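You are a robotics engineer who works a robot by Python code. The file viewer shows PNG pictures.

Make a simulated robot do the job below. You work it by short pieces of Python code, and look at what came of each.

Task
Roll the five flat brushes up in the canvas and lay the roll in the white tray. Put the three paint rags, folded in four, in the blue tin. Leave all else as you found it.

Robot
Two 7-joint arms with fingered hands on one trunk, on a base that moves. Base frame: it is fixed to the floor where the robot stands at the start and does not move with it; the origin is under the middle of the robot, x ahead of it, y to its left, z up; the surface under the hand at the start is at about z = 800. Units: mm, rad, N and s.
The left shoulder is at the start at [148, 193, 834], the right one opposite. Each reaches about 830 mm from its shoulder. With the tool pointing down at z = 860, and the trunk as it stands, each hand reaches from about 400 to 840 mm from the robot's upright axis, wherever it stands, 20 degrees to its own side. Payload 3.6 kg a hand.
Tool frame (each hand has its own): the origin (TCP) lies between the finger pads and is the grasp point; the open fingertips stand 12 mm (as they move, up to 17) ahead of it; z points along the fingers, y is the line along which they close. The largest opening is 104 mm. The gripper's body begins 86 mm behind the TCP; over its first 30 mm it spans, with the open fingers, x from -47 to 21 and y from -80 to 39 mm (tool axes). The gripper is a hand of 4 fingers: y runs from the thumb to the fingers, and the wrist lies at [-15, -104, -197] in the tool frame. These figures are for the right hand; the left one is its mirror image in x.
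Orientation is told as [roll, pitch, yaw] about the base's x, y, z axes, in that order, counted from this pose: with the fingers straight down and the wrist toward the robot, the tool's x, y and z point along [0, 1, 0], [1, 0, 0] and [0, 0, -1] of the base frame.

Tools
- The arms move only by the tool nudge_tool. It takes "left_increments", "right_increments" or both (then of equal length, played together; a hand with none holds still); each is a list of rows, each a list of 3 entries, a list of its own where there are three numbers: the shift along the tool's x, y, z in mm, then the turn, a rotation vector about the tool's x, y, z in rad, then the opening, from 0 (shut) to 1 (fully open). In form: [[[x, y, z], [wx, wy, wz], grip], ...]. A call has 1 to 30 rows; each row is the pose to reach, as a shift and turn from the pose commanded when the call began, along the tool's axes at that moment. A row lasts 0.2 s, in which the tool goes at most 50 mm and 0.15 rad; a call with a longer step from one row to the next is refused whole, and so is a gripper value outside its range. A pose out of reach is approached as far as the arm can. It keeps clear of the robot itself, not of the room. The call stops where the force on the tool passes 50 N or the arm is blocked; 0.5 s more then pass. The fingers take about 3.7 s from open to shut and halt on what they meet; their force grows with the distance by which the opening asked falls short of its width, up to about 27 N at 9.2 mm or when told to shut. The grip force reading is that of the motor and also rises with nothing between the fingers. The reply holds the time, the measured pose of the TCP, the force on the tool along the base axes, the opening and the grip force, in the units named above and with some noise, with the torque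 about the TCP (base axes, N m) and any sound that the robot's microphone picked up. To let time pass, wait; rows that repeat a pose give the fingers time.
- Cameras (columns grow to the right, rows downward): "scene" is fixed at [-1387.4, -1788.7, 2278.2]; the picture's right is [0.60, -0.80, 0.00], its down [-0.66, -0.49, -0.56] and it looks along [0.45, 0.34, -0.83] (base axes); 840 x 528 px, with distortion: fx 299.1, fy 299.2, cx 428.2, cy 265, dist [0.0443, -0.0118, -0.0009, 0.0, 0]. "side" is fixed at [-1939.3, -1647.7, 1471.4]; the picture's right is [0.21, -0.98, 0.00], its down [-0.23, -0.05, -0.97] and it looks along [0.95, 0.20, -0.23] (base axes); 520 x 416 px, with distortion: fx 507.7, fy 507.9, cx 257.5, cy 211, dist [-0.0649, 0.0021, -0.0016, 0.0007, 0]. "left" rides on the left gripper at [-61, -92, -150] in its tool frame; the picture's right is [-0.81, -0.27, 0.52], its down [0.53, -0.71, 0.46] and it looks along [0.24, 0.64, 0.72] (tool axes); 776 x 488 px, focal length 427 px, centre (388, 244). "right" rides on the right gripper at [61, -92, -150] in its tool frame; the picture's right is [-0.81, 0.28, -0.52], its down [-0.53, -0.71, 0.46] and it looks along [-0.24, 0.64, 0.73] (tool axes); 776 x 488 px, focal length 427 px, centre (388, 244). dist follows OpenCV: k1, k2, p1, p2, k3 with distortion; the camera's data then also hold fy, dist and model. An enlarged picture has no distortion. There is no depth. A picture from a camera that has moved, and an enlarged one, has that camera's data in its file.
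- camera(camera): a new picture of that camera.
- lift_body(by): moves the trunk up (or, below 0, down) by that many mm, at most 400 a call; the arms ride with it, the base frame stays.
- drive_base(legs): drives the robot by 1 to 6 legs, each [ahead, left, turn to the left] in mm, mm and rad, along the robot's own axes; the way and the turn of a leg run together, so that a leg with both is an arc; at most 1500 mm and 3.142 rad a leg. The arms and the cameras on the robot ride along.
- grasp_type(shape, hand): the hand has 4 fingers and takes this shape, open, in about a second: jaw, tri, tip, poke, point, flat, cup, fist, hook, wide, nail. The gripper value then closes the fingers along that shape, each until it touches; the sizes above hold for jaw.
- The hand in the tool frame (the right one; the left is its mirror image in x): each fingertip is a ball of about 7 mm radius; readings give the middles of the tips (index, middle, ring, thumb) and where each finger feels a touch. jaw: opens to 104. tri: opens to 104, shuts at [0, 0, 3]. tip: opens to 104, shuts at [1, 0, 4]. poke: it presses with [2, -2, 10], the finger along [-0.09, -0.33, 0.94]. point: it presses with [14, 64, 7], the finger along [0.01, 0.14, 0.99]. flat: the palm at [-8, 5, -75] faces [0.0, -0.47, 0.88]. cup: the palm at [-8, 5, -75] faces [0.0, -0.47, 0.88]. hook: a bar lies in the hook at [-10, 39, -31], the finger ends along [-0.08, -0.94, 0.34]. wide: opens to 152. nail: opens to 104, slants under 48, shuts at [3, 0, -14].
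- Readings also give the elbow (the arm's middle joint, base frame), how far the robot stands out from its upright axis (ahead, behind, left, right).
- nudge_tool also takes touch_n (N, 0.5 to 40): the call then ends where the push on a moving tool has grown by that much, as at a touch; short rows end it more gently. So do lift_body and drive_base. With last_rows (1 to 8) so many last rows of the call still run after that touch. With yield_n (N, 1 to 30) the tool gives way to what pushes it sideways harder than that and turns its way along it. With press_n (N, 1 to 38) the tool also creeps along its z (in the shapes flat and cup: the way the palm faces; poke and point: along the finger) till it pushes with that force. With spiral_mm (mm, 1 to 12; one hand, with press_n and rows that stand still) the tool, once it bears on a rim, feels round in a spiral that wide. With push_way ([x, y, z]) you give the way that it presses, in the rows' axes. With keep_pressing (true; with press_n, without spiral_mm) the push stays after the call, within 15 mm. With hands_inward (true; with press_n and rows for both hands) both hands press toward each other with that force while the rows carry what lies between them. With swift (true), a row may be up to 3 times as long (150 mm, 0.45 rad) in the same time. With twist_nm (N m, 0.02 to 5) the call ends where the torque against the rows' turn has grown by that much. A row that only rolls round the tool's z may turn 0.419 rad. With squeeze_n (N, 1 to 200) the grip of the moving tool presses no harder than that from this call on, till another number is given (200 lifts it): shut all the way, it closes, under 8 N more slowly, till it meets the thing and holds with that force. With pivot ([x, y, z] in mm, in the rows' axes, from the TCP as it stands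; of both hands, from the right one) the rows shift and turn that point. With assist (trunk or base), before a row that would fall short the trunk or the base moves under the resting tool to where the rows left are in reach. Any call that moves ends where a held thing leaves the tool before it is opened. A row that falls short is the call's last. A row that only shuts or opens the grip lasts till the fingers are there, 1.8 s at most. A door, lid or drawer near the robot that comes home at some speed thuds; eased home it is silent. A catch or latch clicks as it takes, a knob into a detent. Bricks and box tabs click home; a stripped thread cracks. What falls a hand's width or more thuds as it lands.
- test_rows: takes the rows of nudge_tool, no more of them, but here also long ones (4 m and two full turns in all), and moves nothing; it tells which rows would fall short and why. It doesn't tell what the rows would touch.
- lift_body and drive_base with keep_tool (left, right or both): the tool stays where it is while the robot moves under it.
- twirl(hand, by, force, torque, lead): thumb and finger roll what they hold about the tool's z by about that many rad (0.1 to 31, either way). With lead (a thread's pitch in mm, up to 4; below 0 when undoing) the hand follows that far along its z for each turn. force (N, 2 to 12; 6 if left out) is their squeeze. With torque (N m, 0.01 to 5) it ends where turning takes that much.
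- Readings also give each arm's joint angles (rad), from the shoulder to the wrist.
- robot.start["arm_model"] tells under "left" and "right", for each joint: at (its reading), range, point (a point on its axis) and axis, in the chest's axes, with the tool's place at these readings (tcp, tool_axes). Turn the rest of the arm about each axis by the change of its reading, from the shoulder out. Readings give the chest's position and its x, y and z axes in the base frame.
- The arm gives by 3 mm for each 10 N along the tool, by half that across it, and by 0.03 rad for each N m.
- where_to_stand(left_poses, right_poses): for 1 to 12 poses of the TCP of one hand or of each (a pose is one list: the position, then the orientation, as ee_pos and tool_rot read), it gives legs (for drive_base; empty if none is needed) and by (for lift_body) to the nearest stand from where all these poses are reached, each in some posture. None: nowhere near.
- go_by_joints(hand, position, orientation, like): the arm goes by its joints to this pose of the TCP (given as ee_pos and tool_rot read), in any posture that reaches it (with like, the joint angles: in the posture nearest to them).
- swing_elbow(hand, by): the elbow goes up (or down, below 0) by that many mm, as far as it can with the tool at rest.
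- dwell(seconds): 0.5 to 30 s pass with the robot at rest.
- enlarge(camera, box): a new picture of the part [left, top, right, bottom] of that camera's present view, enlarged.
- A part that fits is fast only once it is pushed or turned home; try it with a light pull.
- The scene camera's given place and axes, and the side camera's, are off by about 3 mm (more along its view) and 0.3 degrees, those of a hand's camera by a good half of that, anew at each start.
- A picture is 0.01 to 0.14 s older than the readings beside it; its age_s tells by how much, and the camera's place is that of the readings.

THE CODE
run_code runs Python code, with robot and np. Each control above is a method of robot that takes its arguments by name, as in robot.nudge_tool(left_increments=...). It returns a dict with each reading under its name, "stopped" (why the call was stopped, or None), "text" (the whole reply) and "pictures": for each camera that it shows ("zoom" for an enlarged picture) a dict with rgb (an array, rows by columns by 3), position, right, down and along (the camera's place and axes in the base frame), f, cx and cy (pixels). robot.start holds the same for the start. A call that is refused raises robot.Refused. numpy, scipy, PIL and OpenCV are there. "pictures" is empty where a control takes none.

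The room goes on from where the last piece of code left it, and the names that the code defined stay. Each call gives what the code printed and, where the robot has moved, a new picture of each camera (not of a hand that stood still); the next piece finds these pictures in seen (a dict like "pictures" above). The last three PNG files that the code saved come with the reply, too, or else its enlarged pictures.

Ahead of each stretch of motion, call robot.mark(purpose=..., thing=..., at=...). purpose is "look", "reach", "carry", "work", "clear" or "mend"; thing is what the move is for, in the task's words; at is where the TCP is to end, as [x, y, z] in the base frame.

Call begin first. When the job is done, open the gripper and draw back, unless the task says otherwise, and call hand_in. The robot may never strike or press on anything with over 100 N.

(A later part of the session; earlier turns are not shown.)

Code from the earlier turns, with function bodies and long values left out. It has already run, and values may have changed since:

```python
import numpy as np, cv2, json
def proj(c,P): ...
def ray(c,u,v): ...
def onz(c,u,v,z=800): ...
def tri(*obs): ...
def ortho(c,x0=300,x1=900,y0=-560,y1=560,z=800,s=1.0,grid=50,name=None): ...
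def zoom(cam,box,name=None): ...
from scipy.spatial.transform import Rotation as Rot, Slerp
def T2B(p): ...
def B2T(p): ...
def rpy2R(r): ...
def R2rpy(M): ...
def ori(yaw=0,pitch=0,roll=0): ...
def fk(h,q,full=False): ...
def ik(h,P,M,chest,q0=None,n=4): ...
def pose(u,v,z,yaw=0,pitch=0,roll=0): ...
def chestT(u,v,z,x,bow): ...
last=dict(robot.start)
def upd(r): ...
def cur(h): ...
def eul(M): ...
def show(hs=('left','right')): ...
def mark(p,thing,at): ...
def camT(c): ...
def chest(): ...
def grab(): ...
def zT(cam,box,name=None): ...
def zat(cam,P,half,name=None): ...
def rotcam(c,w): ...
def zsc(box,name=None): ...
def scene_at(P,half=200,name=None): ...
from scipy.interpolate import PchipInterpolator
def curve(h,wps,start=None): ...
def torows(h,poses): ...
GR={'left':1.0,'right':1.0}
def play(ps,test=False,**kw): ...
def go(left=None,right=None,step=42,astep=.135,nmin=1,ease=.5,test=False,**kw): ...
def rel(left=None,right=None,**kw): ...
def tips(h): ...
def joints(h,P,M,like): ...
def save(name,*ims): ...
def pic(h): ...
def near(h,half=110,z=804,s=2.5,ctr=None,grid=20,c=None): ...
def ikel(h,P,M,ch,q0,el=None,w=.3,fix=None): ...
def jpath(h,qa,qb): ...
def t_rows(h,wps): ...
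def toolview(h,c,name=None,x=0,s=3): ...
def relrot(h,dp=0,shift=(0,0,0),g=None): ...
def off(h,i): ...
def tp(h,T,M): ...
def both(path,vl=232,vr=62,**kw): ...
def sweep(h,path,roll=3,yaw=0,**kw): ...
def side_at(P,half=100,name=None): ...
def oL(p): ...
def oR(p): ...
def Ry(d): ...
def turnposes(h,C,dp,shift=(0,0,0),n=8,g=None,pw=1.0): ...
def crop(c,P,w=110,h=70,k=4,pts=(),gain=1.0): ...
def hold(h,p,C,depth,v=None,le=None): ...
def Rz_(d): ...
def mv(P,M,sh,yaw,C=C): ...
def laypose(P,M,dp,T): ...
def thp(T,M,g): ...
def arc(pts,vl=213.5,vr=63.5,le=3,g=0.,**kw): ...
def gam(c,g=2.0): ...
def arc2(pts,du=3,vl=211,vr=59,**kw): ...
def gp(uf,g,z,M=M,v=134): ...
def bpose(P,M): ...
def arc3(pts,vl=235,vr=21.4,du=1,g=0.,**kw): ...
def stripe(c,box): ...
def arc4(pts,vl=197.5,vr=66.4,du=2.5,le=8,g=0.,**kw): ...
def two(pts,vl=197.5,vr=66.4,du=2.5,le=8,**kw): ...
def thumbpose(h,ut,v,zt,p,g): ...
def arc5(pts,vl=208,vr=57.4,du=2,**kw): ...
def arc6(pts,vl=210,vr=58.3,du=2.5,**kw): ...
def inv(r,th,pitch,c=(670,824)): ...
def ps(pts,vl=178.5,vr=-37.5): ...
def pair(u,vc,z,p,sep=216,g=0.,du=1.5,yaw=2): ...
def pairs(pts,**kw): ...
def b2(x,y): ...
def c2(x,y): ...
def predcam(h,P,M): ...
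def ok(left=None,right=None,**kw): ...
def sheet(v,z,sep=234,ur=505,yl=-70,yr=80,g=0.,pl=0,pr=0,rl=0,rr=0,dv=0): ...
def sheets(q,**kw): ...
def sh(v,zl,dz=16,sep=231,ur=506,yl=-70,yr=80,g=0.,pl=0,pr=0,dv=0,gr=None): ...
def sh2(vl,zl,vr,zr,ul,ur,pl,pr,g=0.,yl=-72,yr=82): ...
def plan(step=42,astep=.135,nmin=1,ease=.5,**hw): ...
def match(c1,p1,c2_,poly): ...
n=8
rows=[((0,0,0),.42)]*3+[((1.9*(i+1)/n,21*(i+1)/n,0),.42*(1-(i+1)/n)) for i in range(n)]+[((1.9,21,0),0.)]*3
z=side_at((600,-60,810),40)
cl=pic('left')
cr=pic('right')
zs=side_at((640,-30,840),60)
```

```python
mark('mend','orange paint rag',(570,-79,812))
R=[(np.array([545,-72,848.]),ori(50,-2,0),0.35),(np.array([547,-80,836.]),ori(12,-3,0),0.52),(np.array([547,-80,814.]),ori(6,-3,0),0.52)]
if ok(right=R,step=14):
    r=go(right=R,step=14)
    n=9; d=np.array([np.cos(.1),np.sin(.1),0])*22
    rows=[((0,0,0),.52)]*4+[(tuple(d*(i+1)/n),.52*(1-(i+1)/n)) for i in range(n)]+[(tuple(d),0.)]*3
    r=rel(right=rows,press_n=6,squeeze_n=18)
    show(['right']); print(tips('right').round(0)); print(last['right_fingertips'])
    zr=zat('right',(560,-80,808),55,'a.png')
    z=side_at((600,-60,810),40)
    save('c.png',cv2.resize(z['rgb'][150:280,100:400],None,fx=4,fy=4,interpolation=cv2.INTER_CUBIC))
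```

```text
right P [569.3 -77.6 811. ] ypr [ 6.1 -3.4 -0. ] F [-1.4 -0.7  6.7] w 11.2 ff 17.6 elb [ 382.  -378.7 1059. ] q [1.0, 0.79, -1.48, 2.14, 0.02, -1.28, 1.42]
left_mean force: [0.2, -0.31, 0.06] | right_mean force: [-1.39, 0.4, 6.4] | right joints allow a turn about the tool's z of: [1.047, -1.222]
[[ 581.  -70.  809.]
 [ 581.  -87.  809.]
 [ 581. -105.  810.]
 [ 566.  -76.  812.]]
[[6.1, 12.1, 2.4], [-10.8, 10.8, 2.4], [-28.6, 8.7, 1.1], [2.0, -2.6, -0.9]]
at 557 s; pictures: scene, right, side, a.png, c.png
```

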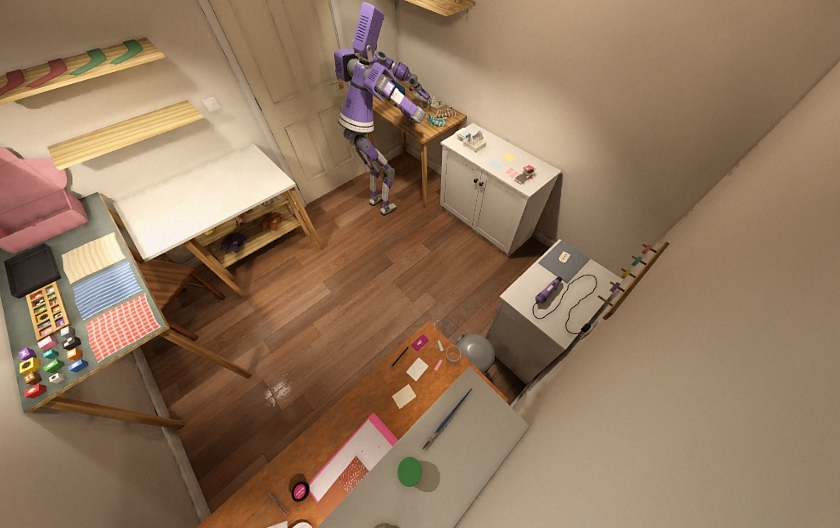

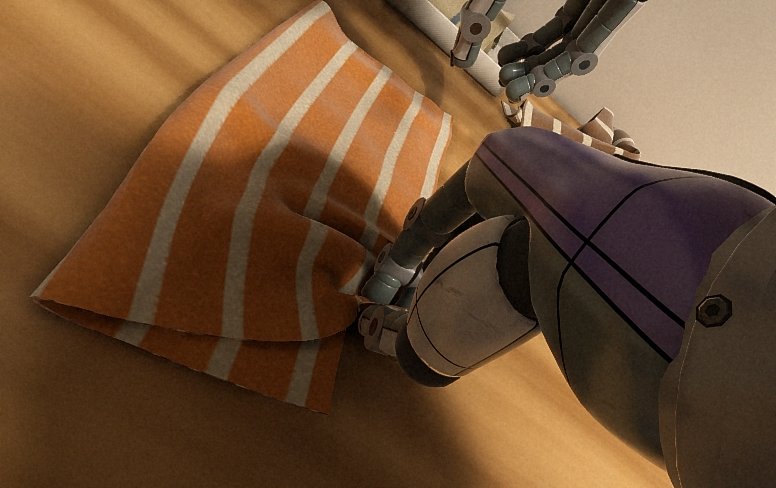

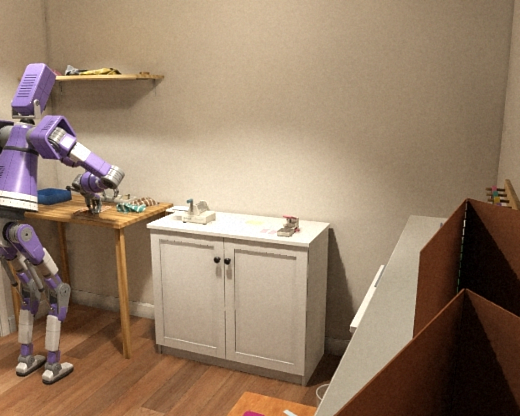

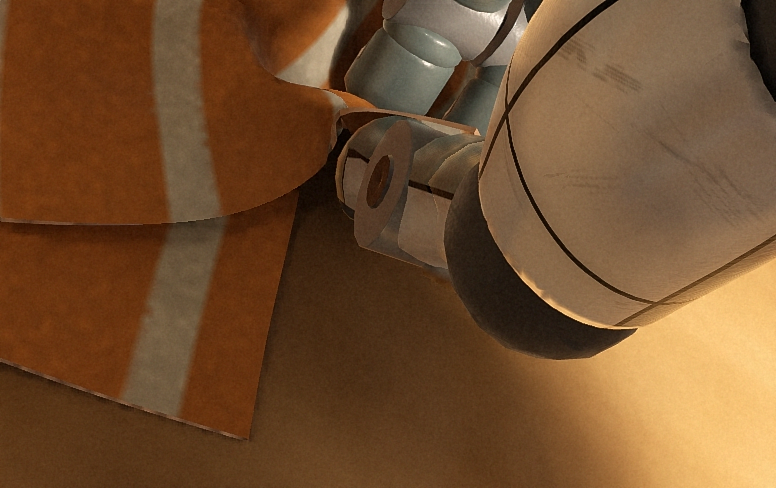

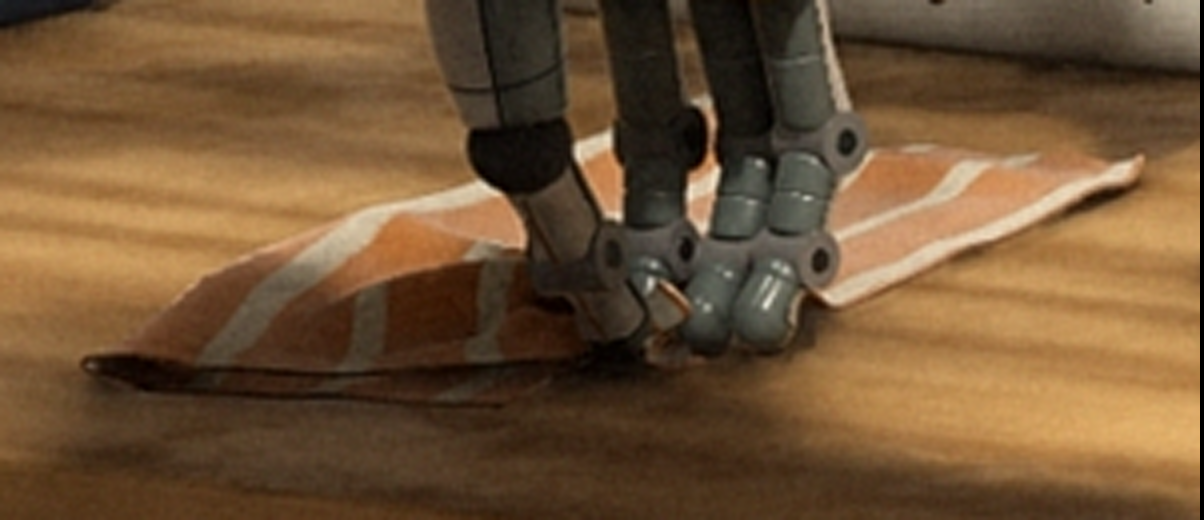

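```python
mark('mend','orange paint rag',(540,-15,895))
r=go(right=[(np.array([566,-74,828.]),ori(6,-3,0),0.),(np.array([552,-45,865.]),ori(12,-3,0),0.),(np.array([540,-15,897.]),ori(20,-3,0),0.)],step=15)
show(['right'])
cl=pic('left'); cr=pic('right')
zl=zat('left',(740,-55,812),60,'a.png')
zs=side_at((640,-30,840),60)
save('c.png',cv2.resize(zs['rgb'][100:300,80:420],None,fx=3.5,fy=3.5,interpolation=cv2.INTER_CUBIC))
save('h.png',cl['rgb'])
```

```text
right P [540.6 -14.7 894.3] ypr [19.9 -2.5  0. ] F [ 0.1 -0.3  0.2] w 6.9 ff 18.0 elb [ 420.4 -355.5 1071. ] q [1.14, 0.69, -1.46, 2.35, 0.22, -1.46, 1.23]
right joints allow a turn about the tool's z of: [0.698, -2.618]
at 559 s; pictures: scene, right, side, a.png, c.png, h.png
```

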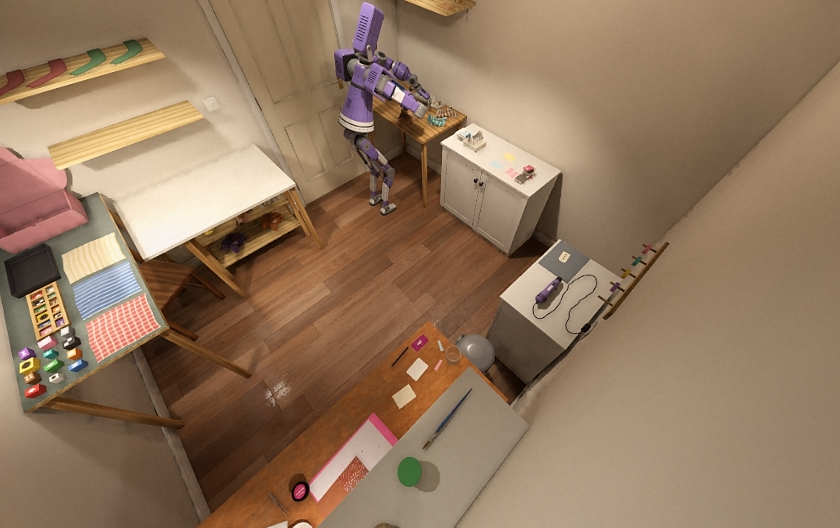

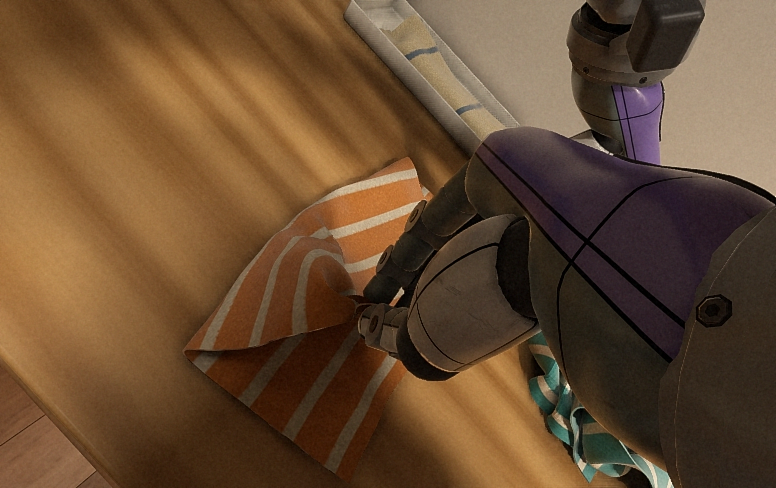

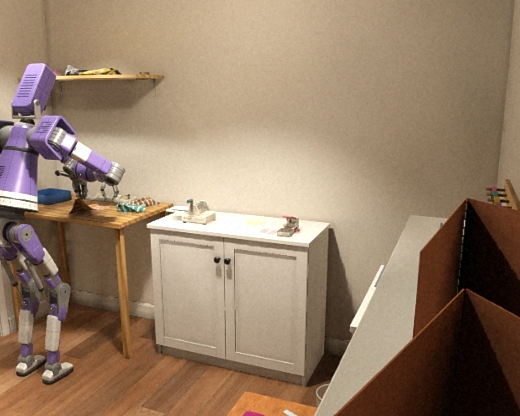

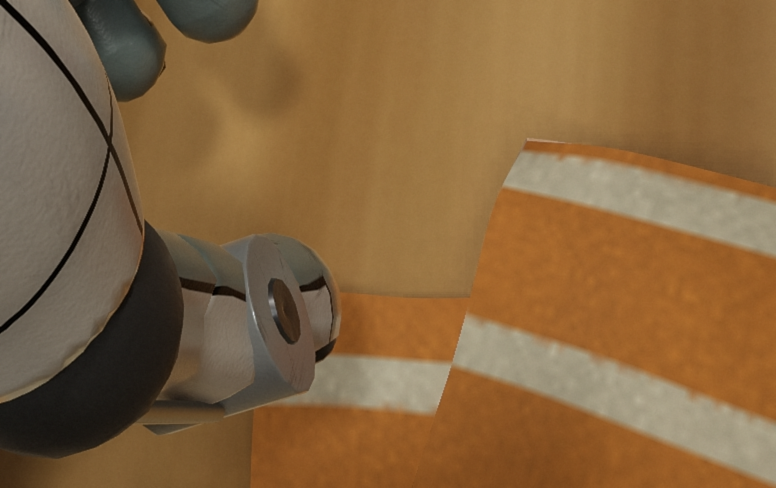

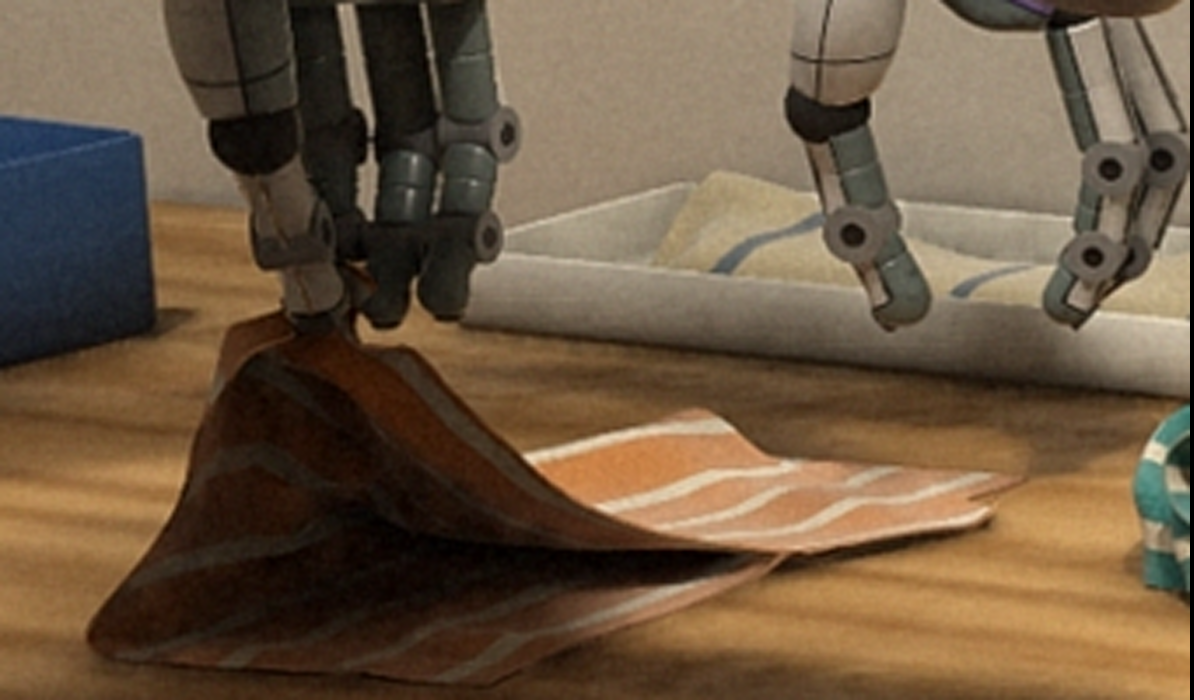

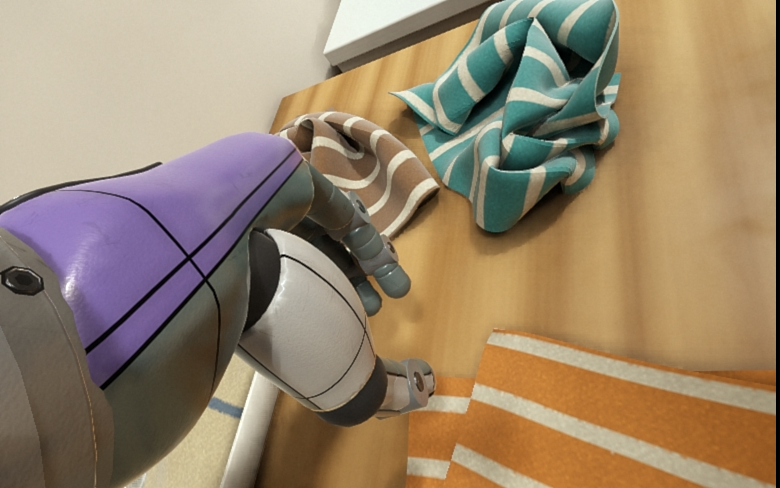

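```python
mark('mend','orange paint rag',(620,-50,1168))
L1=[(np.array([735,0,900.]),ori(-48,0,-5),0.25),(np.array([700,90,935.]),ori(-32,-4,-20),0.22)]
L2=[(np.array([630,135,945.]),ori(-18,-8,-48),0.22)]
R2=[(np.array([565,-30,990.]),ori(18,-8,0),0.),(np.array([620,-50,1168.]),ori(15,-28,0),0.)]
if ok(left=L1+L2,step=36):
    r=go(left=L1,step=36)
    if ok(L2,R2,step=32):
        r=go(L2,R2,step=32)
        show(['left','right'])
        zs=side_at((620,-30,990),150,'sd.png')
        cc=scene_at((620,-30,990),300,'sc.png')
```

```text
right hand would fall short: row 6, 7, 8, 9, 10, 11, 12 (row 6: joint 4 at its end (1 is at the shoulder); short by 20.0 mm and 0.035 rad; the last pose is in reach with the trunk moved by 50.0 mm; with assist the robot looks for a place from which the rows are in reach)
at 562 s; pictures: scene, left, side
```

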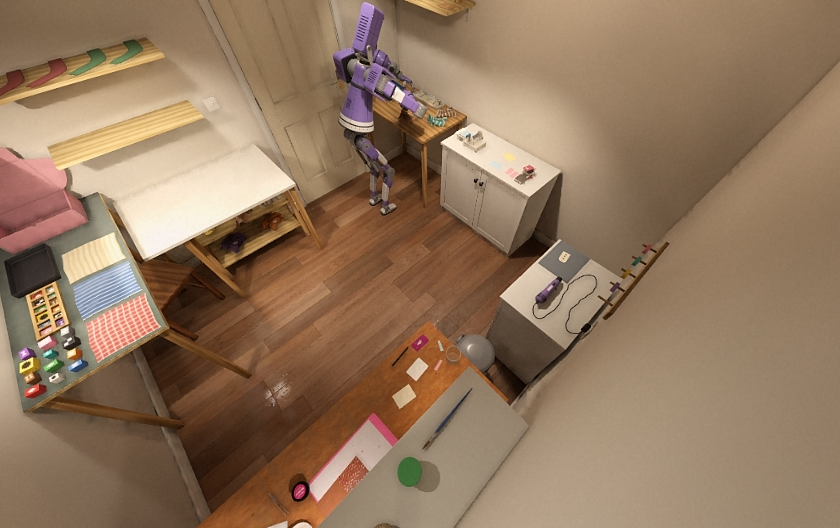

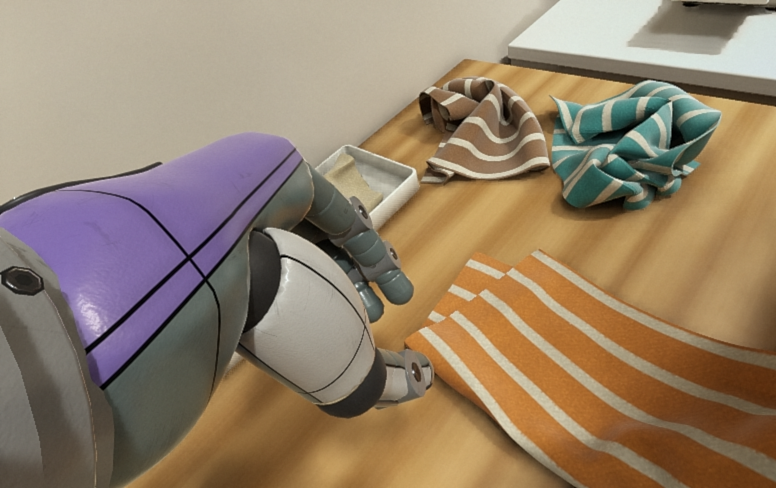

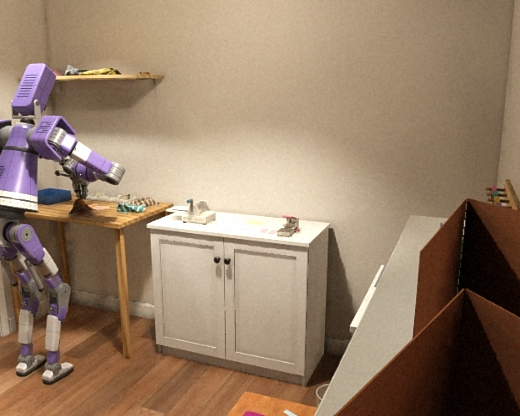

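```python
L2=[(np.array([670,140,945.]),ori(-18,-8,-48),0.22)]
R2=[(np.array([610,-30,980.]),ori(18,-4,0),0.),(np.array([675,-45,1172.]),ori(15,-12,0),0.)]
if ok(L2,R2,step=32):
    r=go(L2,R2,step=32)
    show(['left','right'])
    zs=side_at((670,-30,990),150,'sd.png')
    cc=scene_at((670,-30,990),300,'sc.png')
```

```text
left P [669.7 139.8 944.6] ypr [-18.1  -7.6 -48. ] F [ 0.5 -0.6 -0.4] w 22.3 ff 0.0 elb [ 376.1  468.9 1156. ] q [1.31, 1.08, -1.43, 1.71, 2.39, -0.37, -0.34]
right P [ 674.4  -46.  1172.8] ypr [ 14.7 -12.1   0. ] F [ 0.8 -0.4 -0.1] w 6.7 ff 17.9 elb [ 492.1 -352.6 1216. ] q [1.72, 0.67, -1.01, 2.18, 0.9, -1.63, 1.02]
left joints allow a turn about the tool's z of: [1.92, -0.175] | right joints allow a turn about the tool's z of: [2.443, -3.84]
at 567 s; pictures: scene, right, left, side, sd.png, sc.png
```

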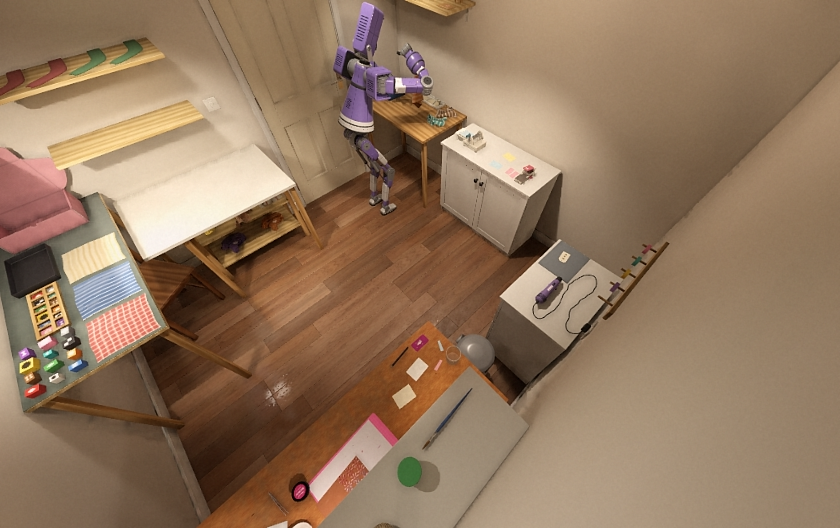

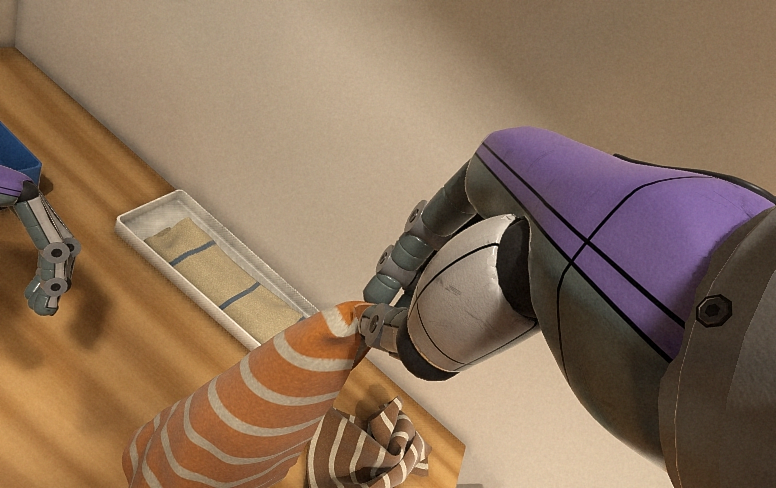

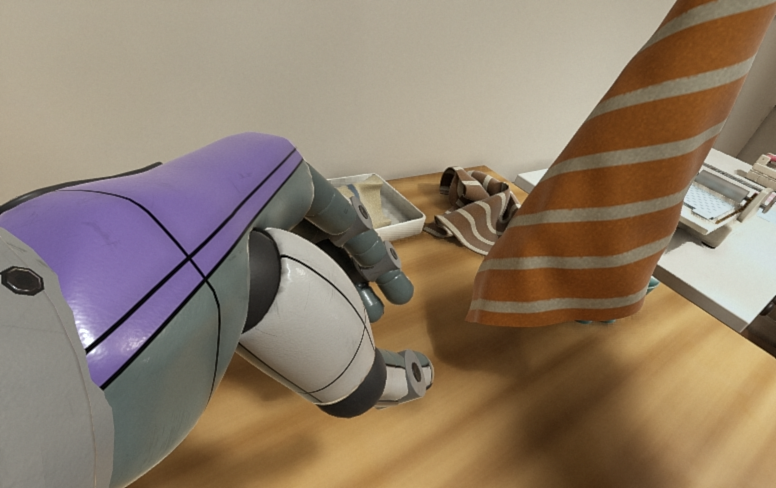

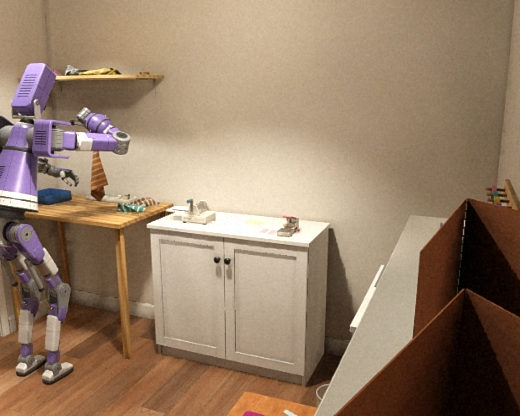

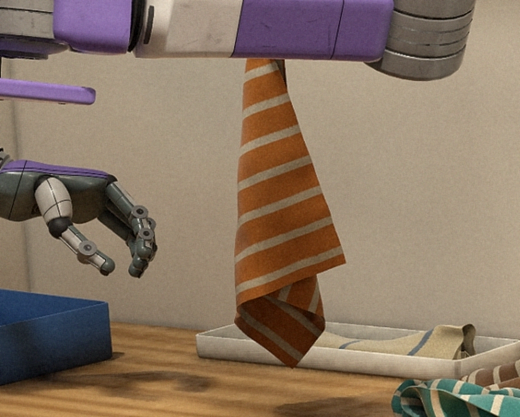

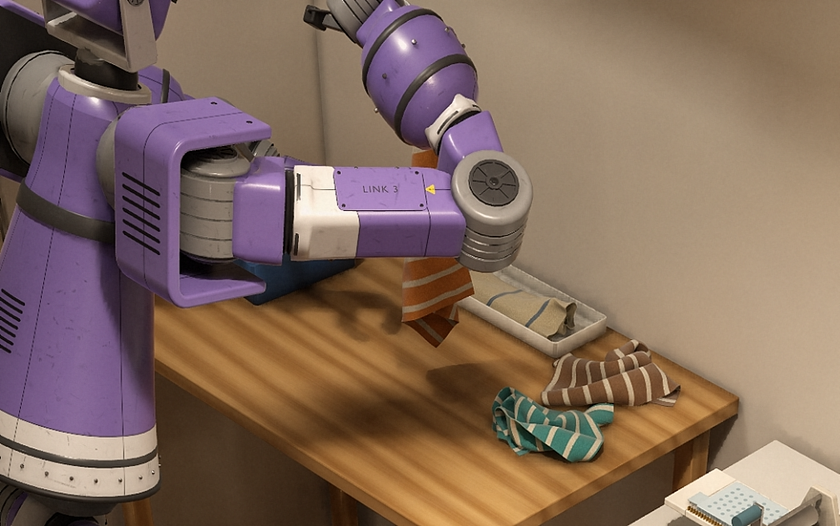

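```python
P,e=tri((zs,346,263),(cc,475,291)); print(P.round(0),e)
Pf,e=tri((zs,237,306),(cc,402,322)); print(Pf.round(0),e)
P0=cur('right')[0]; off=P-P0; print(off.round(0), np.degrees(np.arctan2(*(P-Pf)[[1,0]])))
for y in (-80,-100,-120):
    print(y, ok(right=[(np.array([665,-55,1175.]),ori(-35,-5,0),0.),(np.array([655,-65,1178.]),ori(y,0,0),0.)]))
for y in (130,160):
    print(y, ok(right=[(np.array([650,-55,1175.]),ori(80,-5,0),0.),(np.array([620,-65,1178.]),ori(y,0,0),0.)]))
```

```text
[719. -81. 947.] [np.float64(0.6590534951359046), np.float64(0.6590534951357234)]
[629. -29. 918.] [np.float64(0.9042318856450355), np.float64(0.9042318856450371)]
[  45.  -35. -226.] -29.832374094550218
-80 True
-100 True
-120 True
130 True
160 True
at 569 s; pictures: scene, side
```

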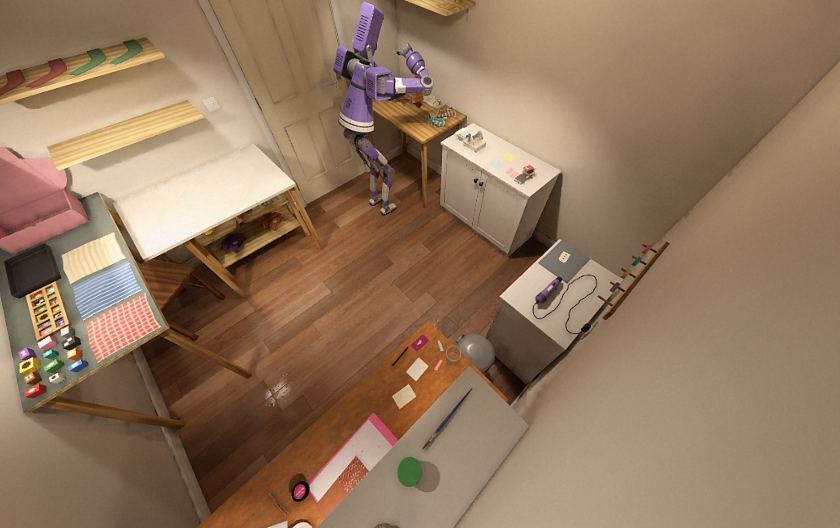

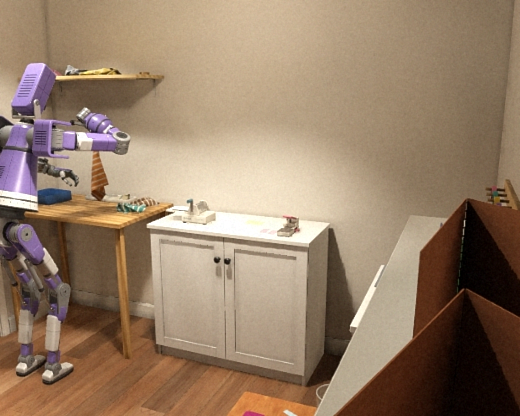

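```python
mark('mend','orange paint rag',(630,-50,1175))
r=go(right=[(np.array([630,-50,1175.]),ori(115,-12,0),0.)],step=30,astep=.12)
show(['left','right'])
zs=side_at((650,-20,990),150,'sd.png')
cc=scene_at((650,-20,990),300,'sc.png')
cl=pic('left'); save('h.png',cl['rgb'])
```

```text
left P [669.8 139.8 944.7] ypr [-18.1  -7.6 -48. ] F [ 0.6 -0.6 -0.4] w 22.3 ff 0.0 elb [ 376.1  468.9 1156. ] q [1.32, 1.08, -1.43, 1.71, 2.38, -0.37, -0.33]
right P [ 630.2  -49.6 1174.7] ypr [115.2 -12.1  -0.1] F [ 0.2 -0.7 -0.3] w 5.0 ff 17.5 elb [ 506.9 -322.5 1196. ] q [1.65, 0.55, -0.81, 1.49, 2.05, -1.73, -0.94]
right joints allow a turn about the tool's z of: [4.363, -1.745]
at 574 s; pictures: scene, right, side, sd.png, sc.png, h.png
```

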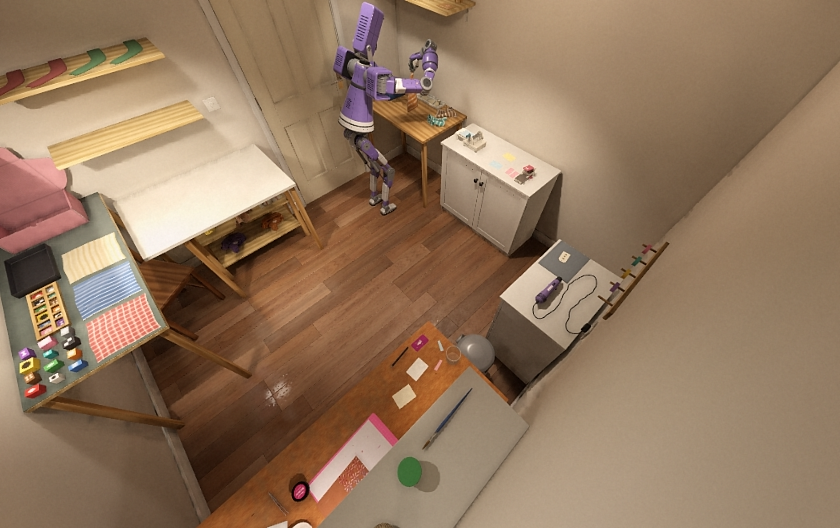

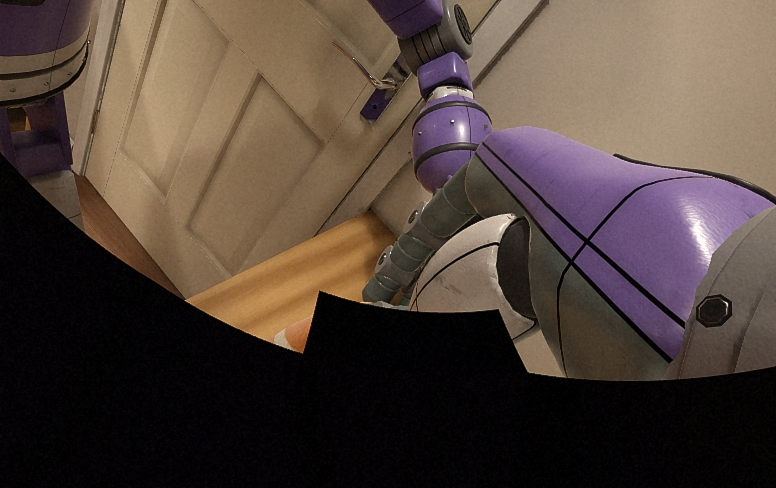

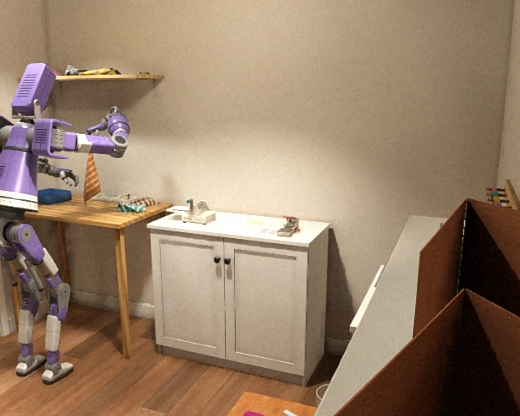

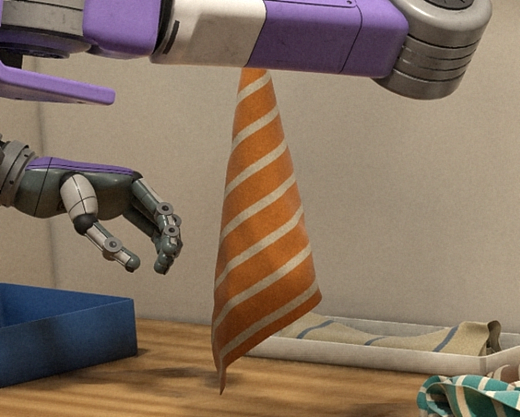

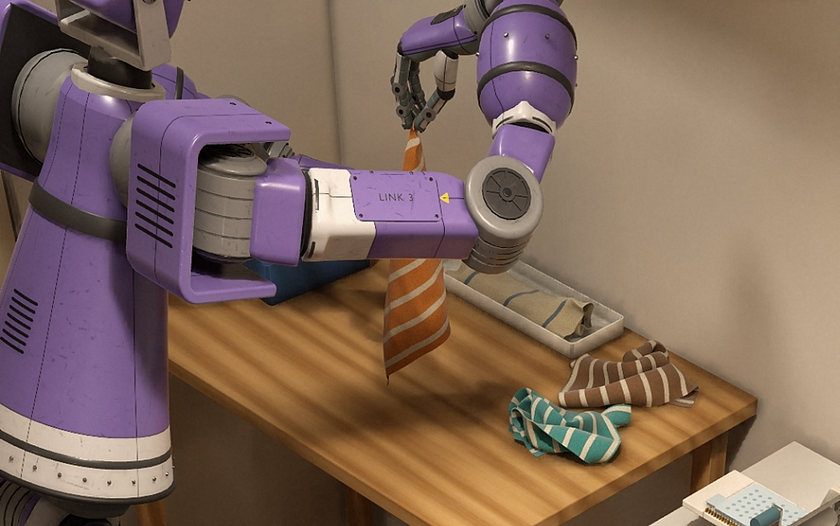

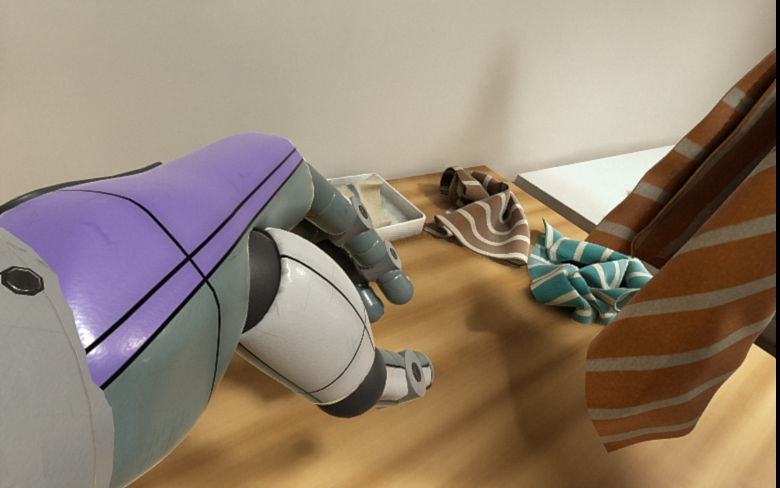

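```python
P1=cur('right')[0]; Rz=Rot.from_euler('z',100.5,degrees=True).as_matrix()
Pp=P1+Rz@off; print(Pp.round(0), proj(cl,Pp)[0].round(0))
zl0=zat('left',Pp,70,'a.png'); print(proj(zl0,Pp)[0].round(0))
d=ray(cl,585,240); t=(Pp-cl['position'])@d; print((cl['position']+t*d).round(0),t)
```

```text
[656.   1. 949.] [591. 262.]
[389. 245.]
[666.  -0. 958.] 280.59959008610696
at 574 s; pictures: a.png
```

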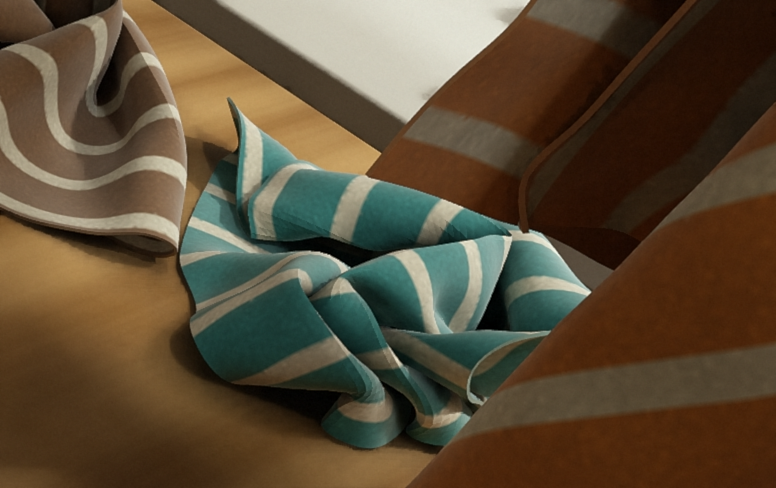

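```python
M=ori(-22,-4,-55)
mark('reach','orange paint rag',(682,50,972))
r=go(left=[(np.array([682,50,972.]),M,0.2)],step=25)
show(['left'])
zl=zat('left',(662,-5,955),60,'a.png')
```

```text
left P [682.4  49.6 972.4] ypr [-22.   -4.2 -55. ] F [ 0.1 -0.2 -0.5] w 20.9 ff 0.0 elb [ 432.5  427.3 1154. ] q [1.47, 0.87, -1.54, 1.64, 2.38, -0.38, -0.14]
left joints allow a turn about the tool's z of: [1.571, -2.793]
at 576 s; pictures: scene, left, side, a.png
```

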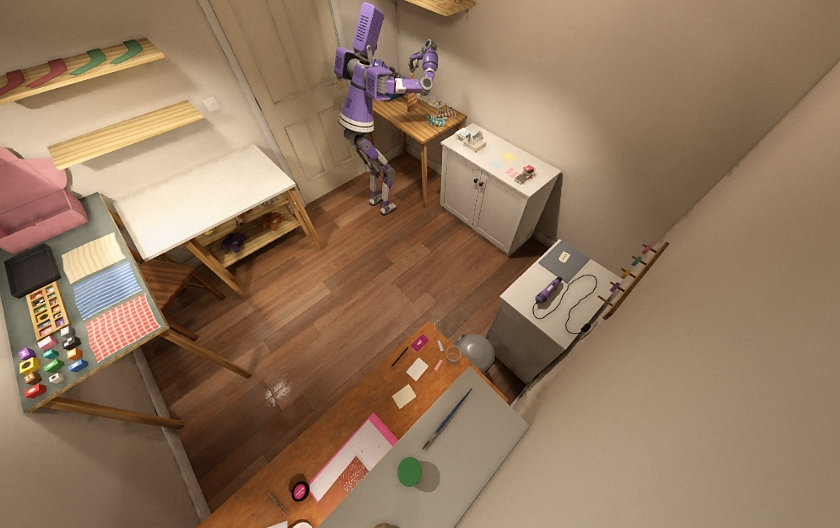

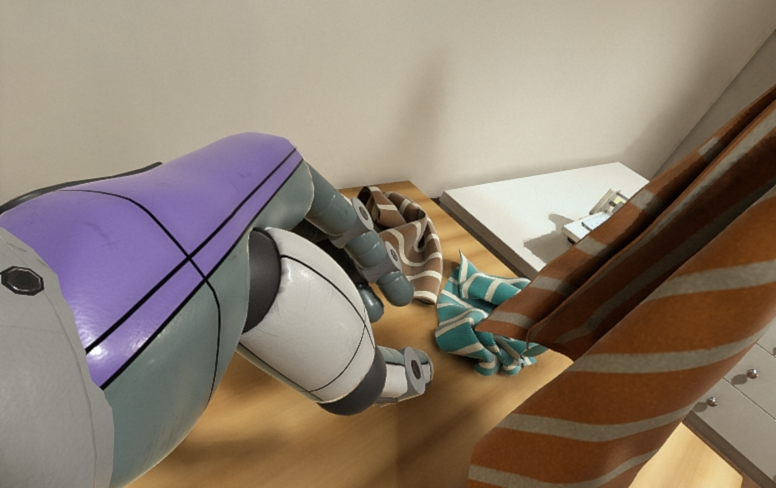

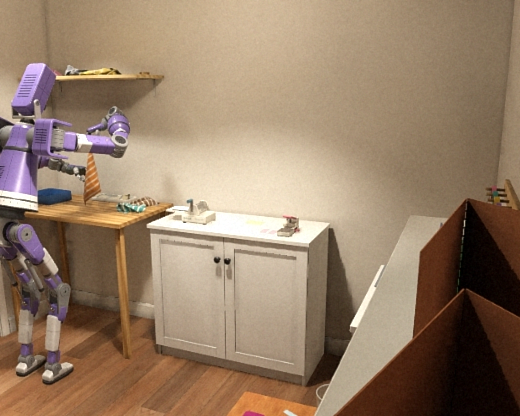

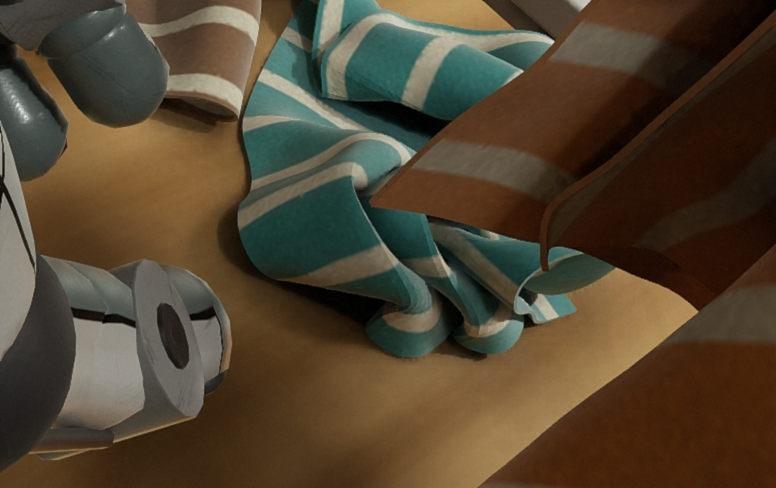

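```python
c=tri((zl0,367,176),(zl,369,203)); print('o2',c)
s9=tri((zl0,416,121),(zl,424,153)); print('s9',s9)
s8=tri((zl0,529,8),(zl,563,42)); print('s8',s8)
print('o1',tri((zl0,527,232),(zl,546,270)))
print('bottom edge',match(zl0,(430,195),zl,[(369,203),(430,214),(541,243)]),match(zl0,(500,222),zl,[(369,203),(430,214),(541,243),(640,262)]))
```

```text
o2 (array([671.5, -16.6, 948.5]), [np.float64(0.10896620137708406), np.float64(0.10896620137726074)])
s9 (array([669.6, -18.4, 962.5]), [np.float64(0.07107857346659086), np.float64(0.07107857346657864)])
s8 (array([666.5, -31.2, 986.9]), [np.float64(0.5711253029367385), np.float64(0.5711253029367778)])
o1 (array([647.6, -42. , 945.3]), [np.float64(0.23840196562140523), np.float64(0.23840196562128566)])
bottom edge (array([664.3, -33. , 944.7]), np.float64(0.1)) (array([655.4, -52.8, 938.8]), np.float64(0.1))
at 576 s; pictures: none, as the robot has not moved
```

```python
M=ori(-23,0,-66); zt=M[:,2]; yt=M[:,1]
Pg=np.array([665.5,-31.2,956.5])-3.5*zt
W=[(Pg+np.array([.39,.89,.23])*36+2*yt,M,0.16),(Pg+2*yt,M,0.15)]
if ok(left=W,step=14):
    mark('reach','orange paint rag',Pg)
    r=go(left=W,step=14)
    zl=zat('left',Pg,60,'a.png')
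    r=rel(left=[((0,0,0),0.),((0,0,0),0.)])
    show(['left','right']); print(last['left_fingertips'])
    zl=zat('left',Pg,60,'b.png')
```

```text
left P [668.6 -28.7 958.7] ypr [-22.8   0.  -66. ] F [ 0.4 -0.5 -0.3] w 0.0 ff 17.7 elb [ 451.9  382.1 1111. ] q [1.34, 0.68, -1.46, 1.55, 2.45, -0.38, -0.12]
right P [ 630.3  -49.8 1174.6] ypr [115.  -12.   -0.1] F [ 0.4 -0.6 -0.5] w 5.0 ff 18.0 elb [ 506.9 -322.5 1196. ] q [1.65, 0.55, -0.81, 1.49, 2.05, -1.73, -0.94]
left_mean force: [0.44, -0.44, -0.44] | right_mean force: [-0.08, -0.62, -0.25] | left joints allow a turn about the tool's z of: [1.222, -2.443]
[[-7.5, 4.4, 4.6], [10.7, 3.7, 3.6], [27.6, -0.2, -0.4], [1.7, -5.3, 4.7]]
at 581 s; pictures: scene, left, side, a.png, b.png
```

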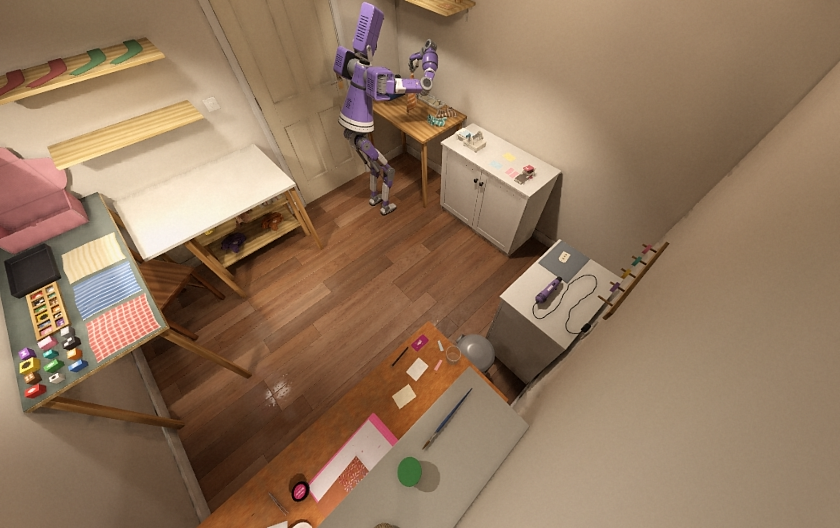

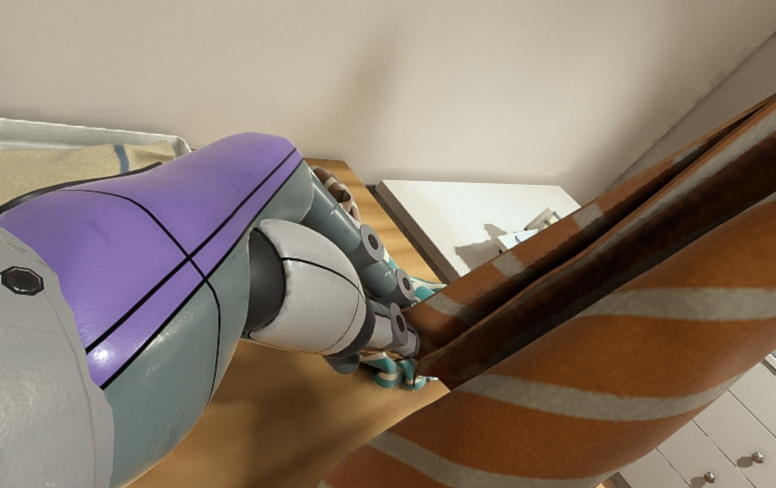

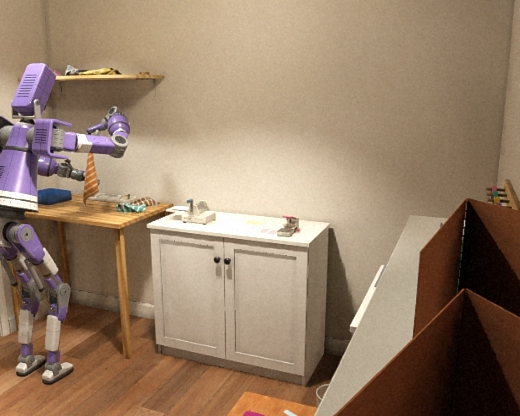

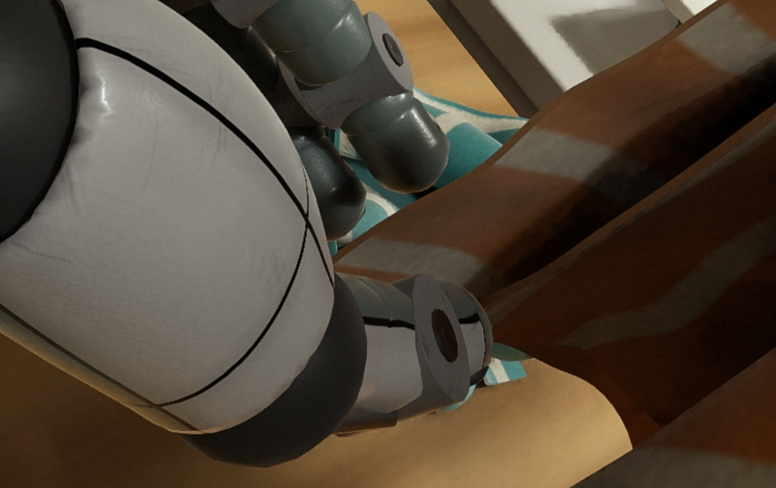

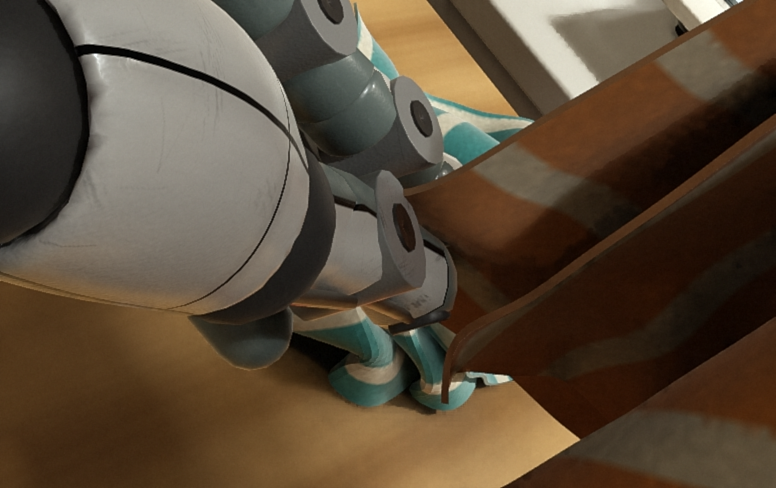

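```python
def sbs(u,z,p,vc=75,sep=214,ti=8,g=0.,dz=0,du=0):
    return (np.array([u+du,vc+sep/2,z+dz],float),ori(-ti,p,0),g),(np.array([u,vc-sep/2,z],float),ori(ti,p,0),g)
def timed(L,R,n,**kw):
    "both hands through their waypoints at the same instants"
    out={}
    for h,w in (('left',L),('right',R)):
        if not w: continue
        P0,M0=cur(h); Ps=[P0]+[np.array(x[0],float) for x in w]; Ms=[M0]+[x[1] for x in w]; Gs=[GR[h]]+[x[2] for x in w]
        rv=np.array([Rot.from_matrix(M@M0.T).as_rotvec() for M in Ms])
        F=PchipInterpolator(np.linspace(0,1,len(Ps)),np.c_[np.array(Ps),rv,Gs])
        t=np.arange(1,n+1)/n; t=.55*t+.45*t*t*(3-2*t)
        out[h]=[(x[:3],Rot.from_rotvec(x[3:6]).as_matrix()@M0,float(np.clip(x[6],0,1))) for x in F(t)]
    return out
def okp(ps):
    import io,contextlib
    with contextlib.redirect_stdout(io.StringIO()): r=play(ps,True)
    g='every row is in reach' in r['text']
    if not g: print(r['text'].split('\n')[0])
    return g
e=sbs(640,1085,8)
L=[(np.array([672,55,985.]),ori(-20,0,-46),0.),(np.array([660,135,1035.]),ori(-14,4,-22),0.),e[0]]
R=[(np.array([636,-52,1160.]),ori(80,-6,0),0.),(np.array([640,-48,1125.]),ori(42,2,0),0.),e[1]]
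ps=timed(L,R,19)
print([round(np.linalg.norm(a[0]-b[0])) for a,b in zip(ps['left'],ps['right'])])
if okp(ps):
    mark('mend','orange paint rag',(640,75,1085))
    r=play(ps)
    show(['left','right'])
    zs=side_at((640,75,950),150,'sd.png')
    cc=scene_at((640,75,950),300,'sc.png')
```

```text
[219, 218, 216, 214, 211, 209, 208, 206, 205, 204, 204, 205, 206, 208, 209, 211, 212, 213, 214]
left P [ 640.2  181.1 1084.8] ypr [-8.3  7.8 -0.1] F [-0.  -2.  -0.3] w 0.0 ff 17.9 elb [ 409.2  443.4 1354. ] q [2.52, 0.93, -2.14, 2.15, 1.37, -1.06, 1.11]
right P [ 639.9  -31.6 1084.7] ypr [8.3 8.  0. ] F [0.  1.5 0.5] w 5.0 ff 18.2 elb [ 506.5 -325.6 1203. ] q [1.71, 0.58, -1.18, 2.07, 1.05, -1.73, 1.19]
left joints allow a turn about the tool's z of: [3.491, -2.443] | right joints allow a turn about the tool's z of: [2.443, -3.665]
at 587 s; pictures: scene, right, left, side, sd.png, sc.png
```

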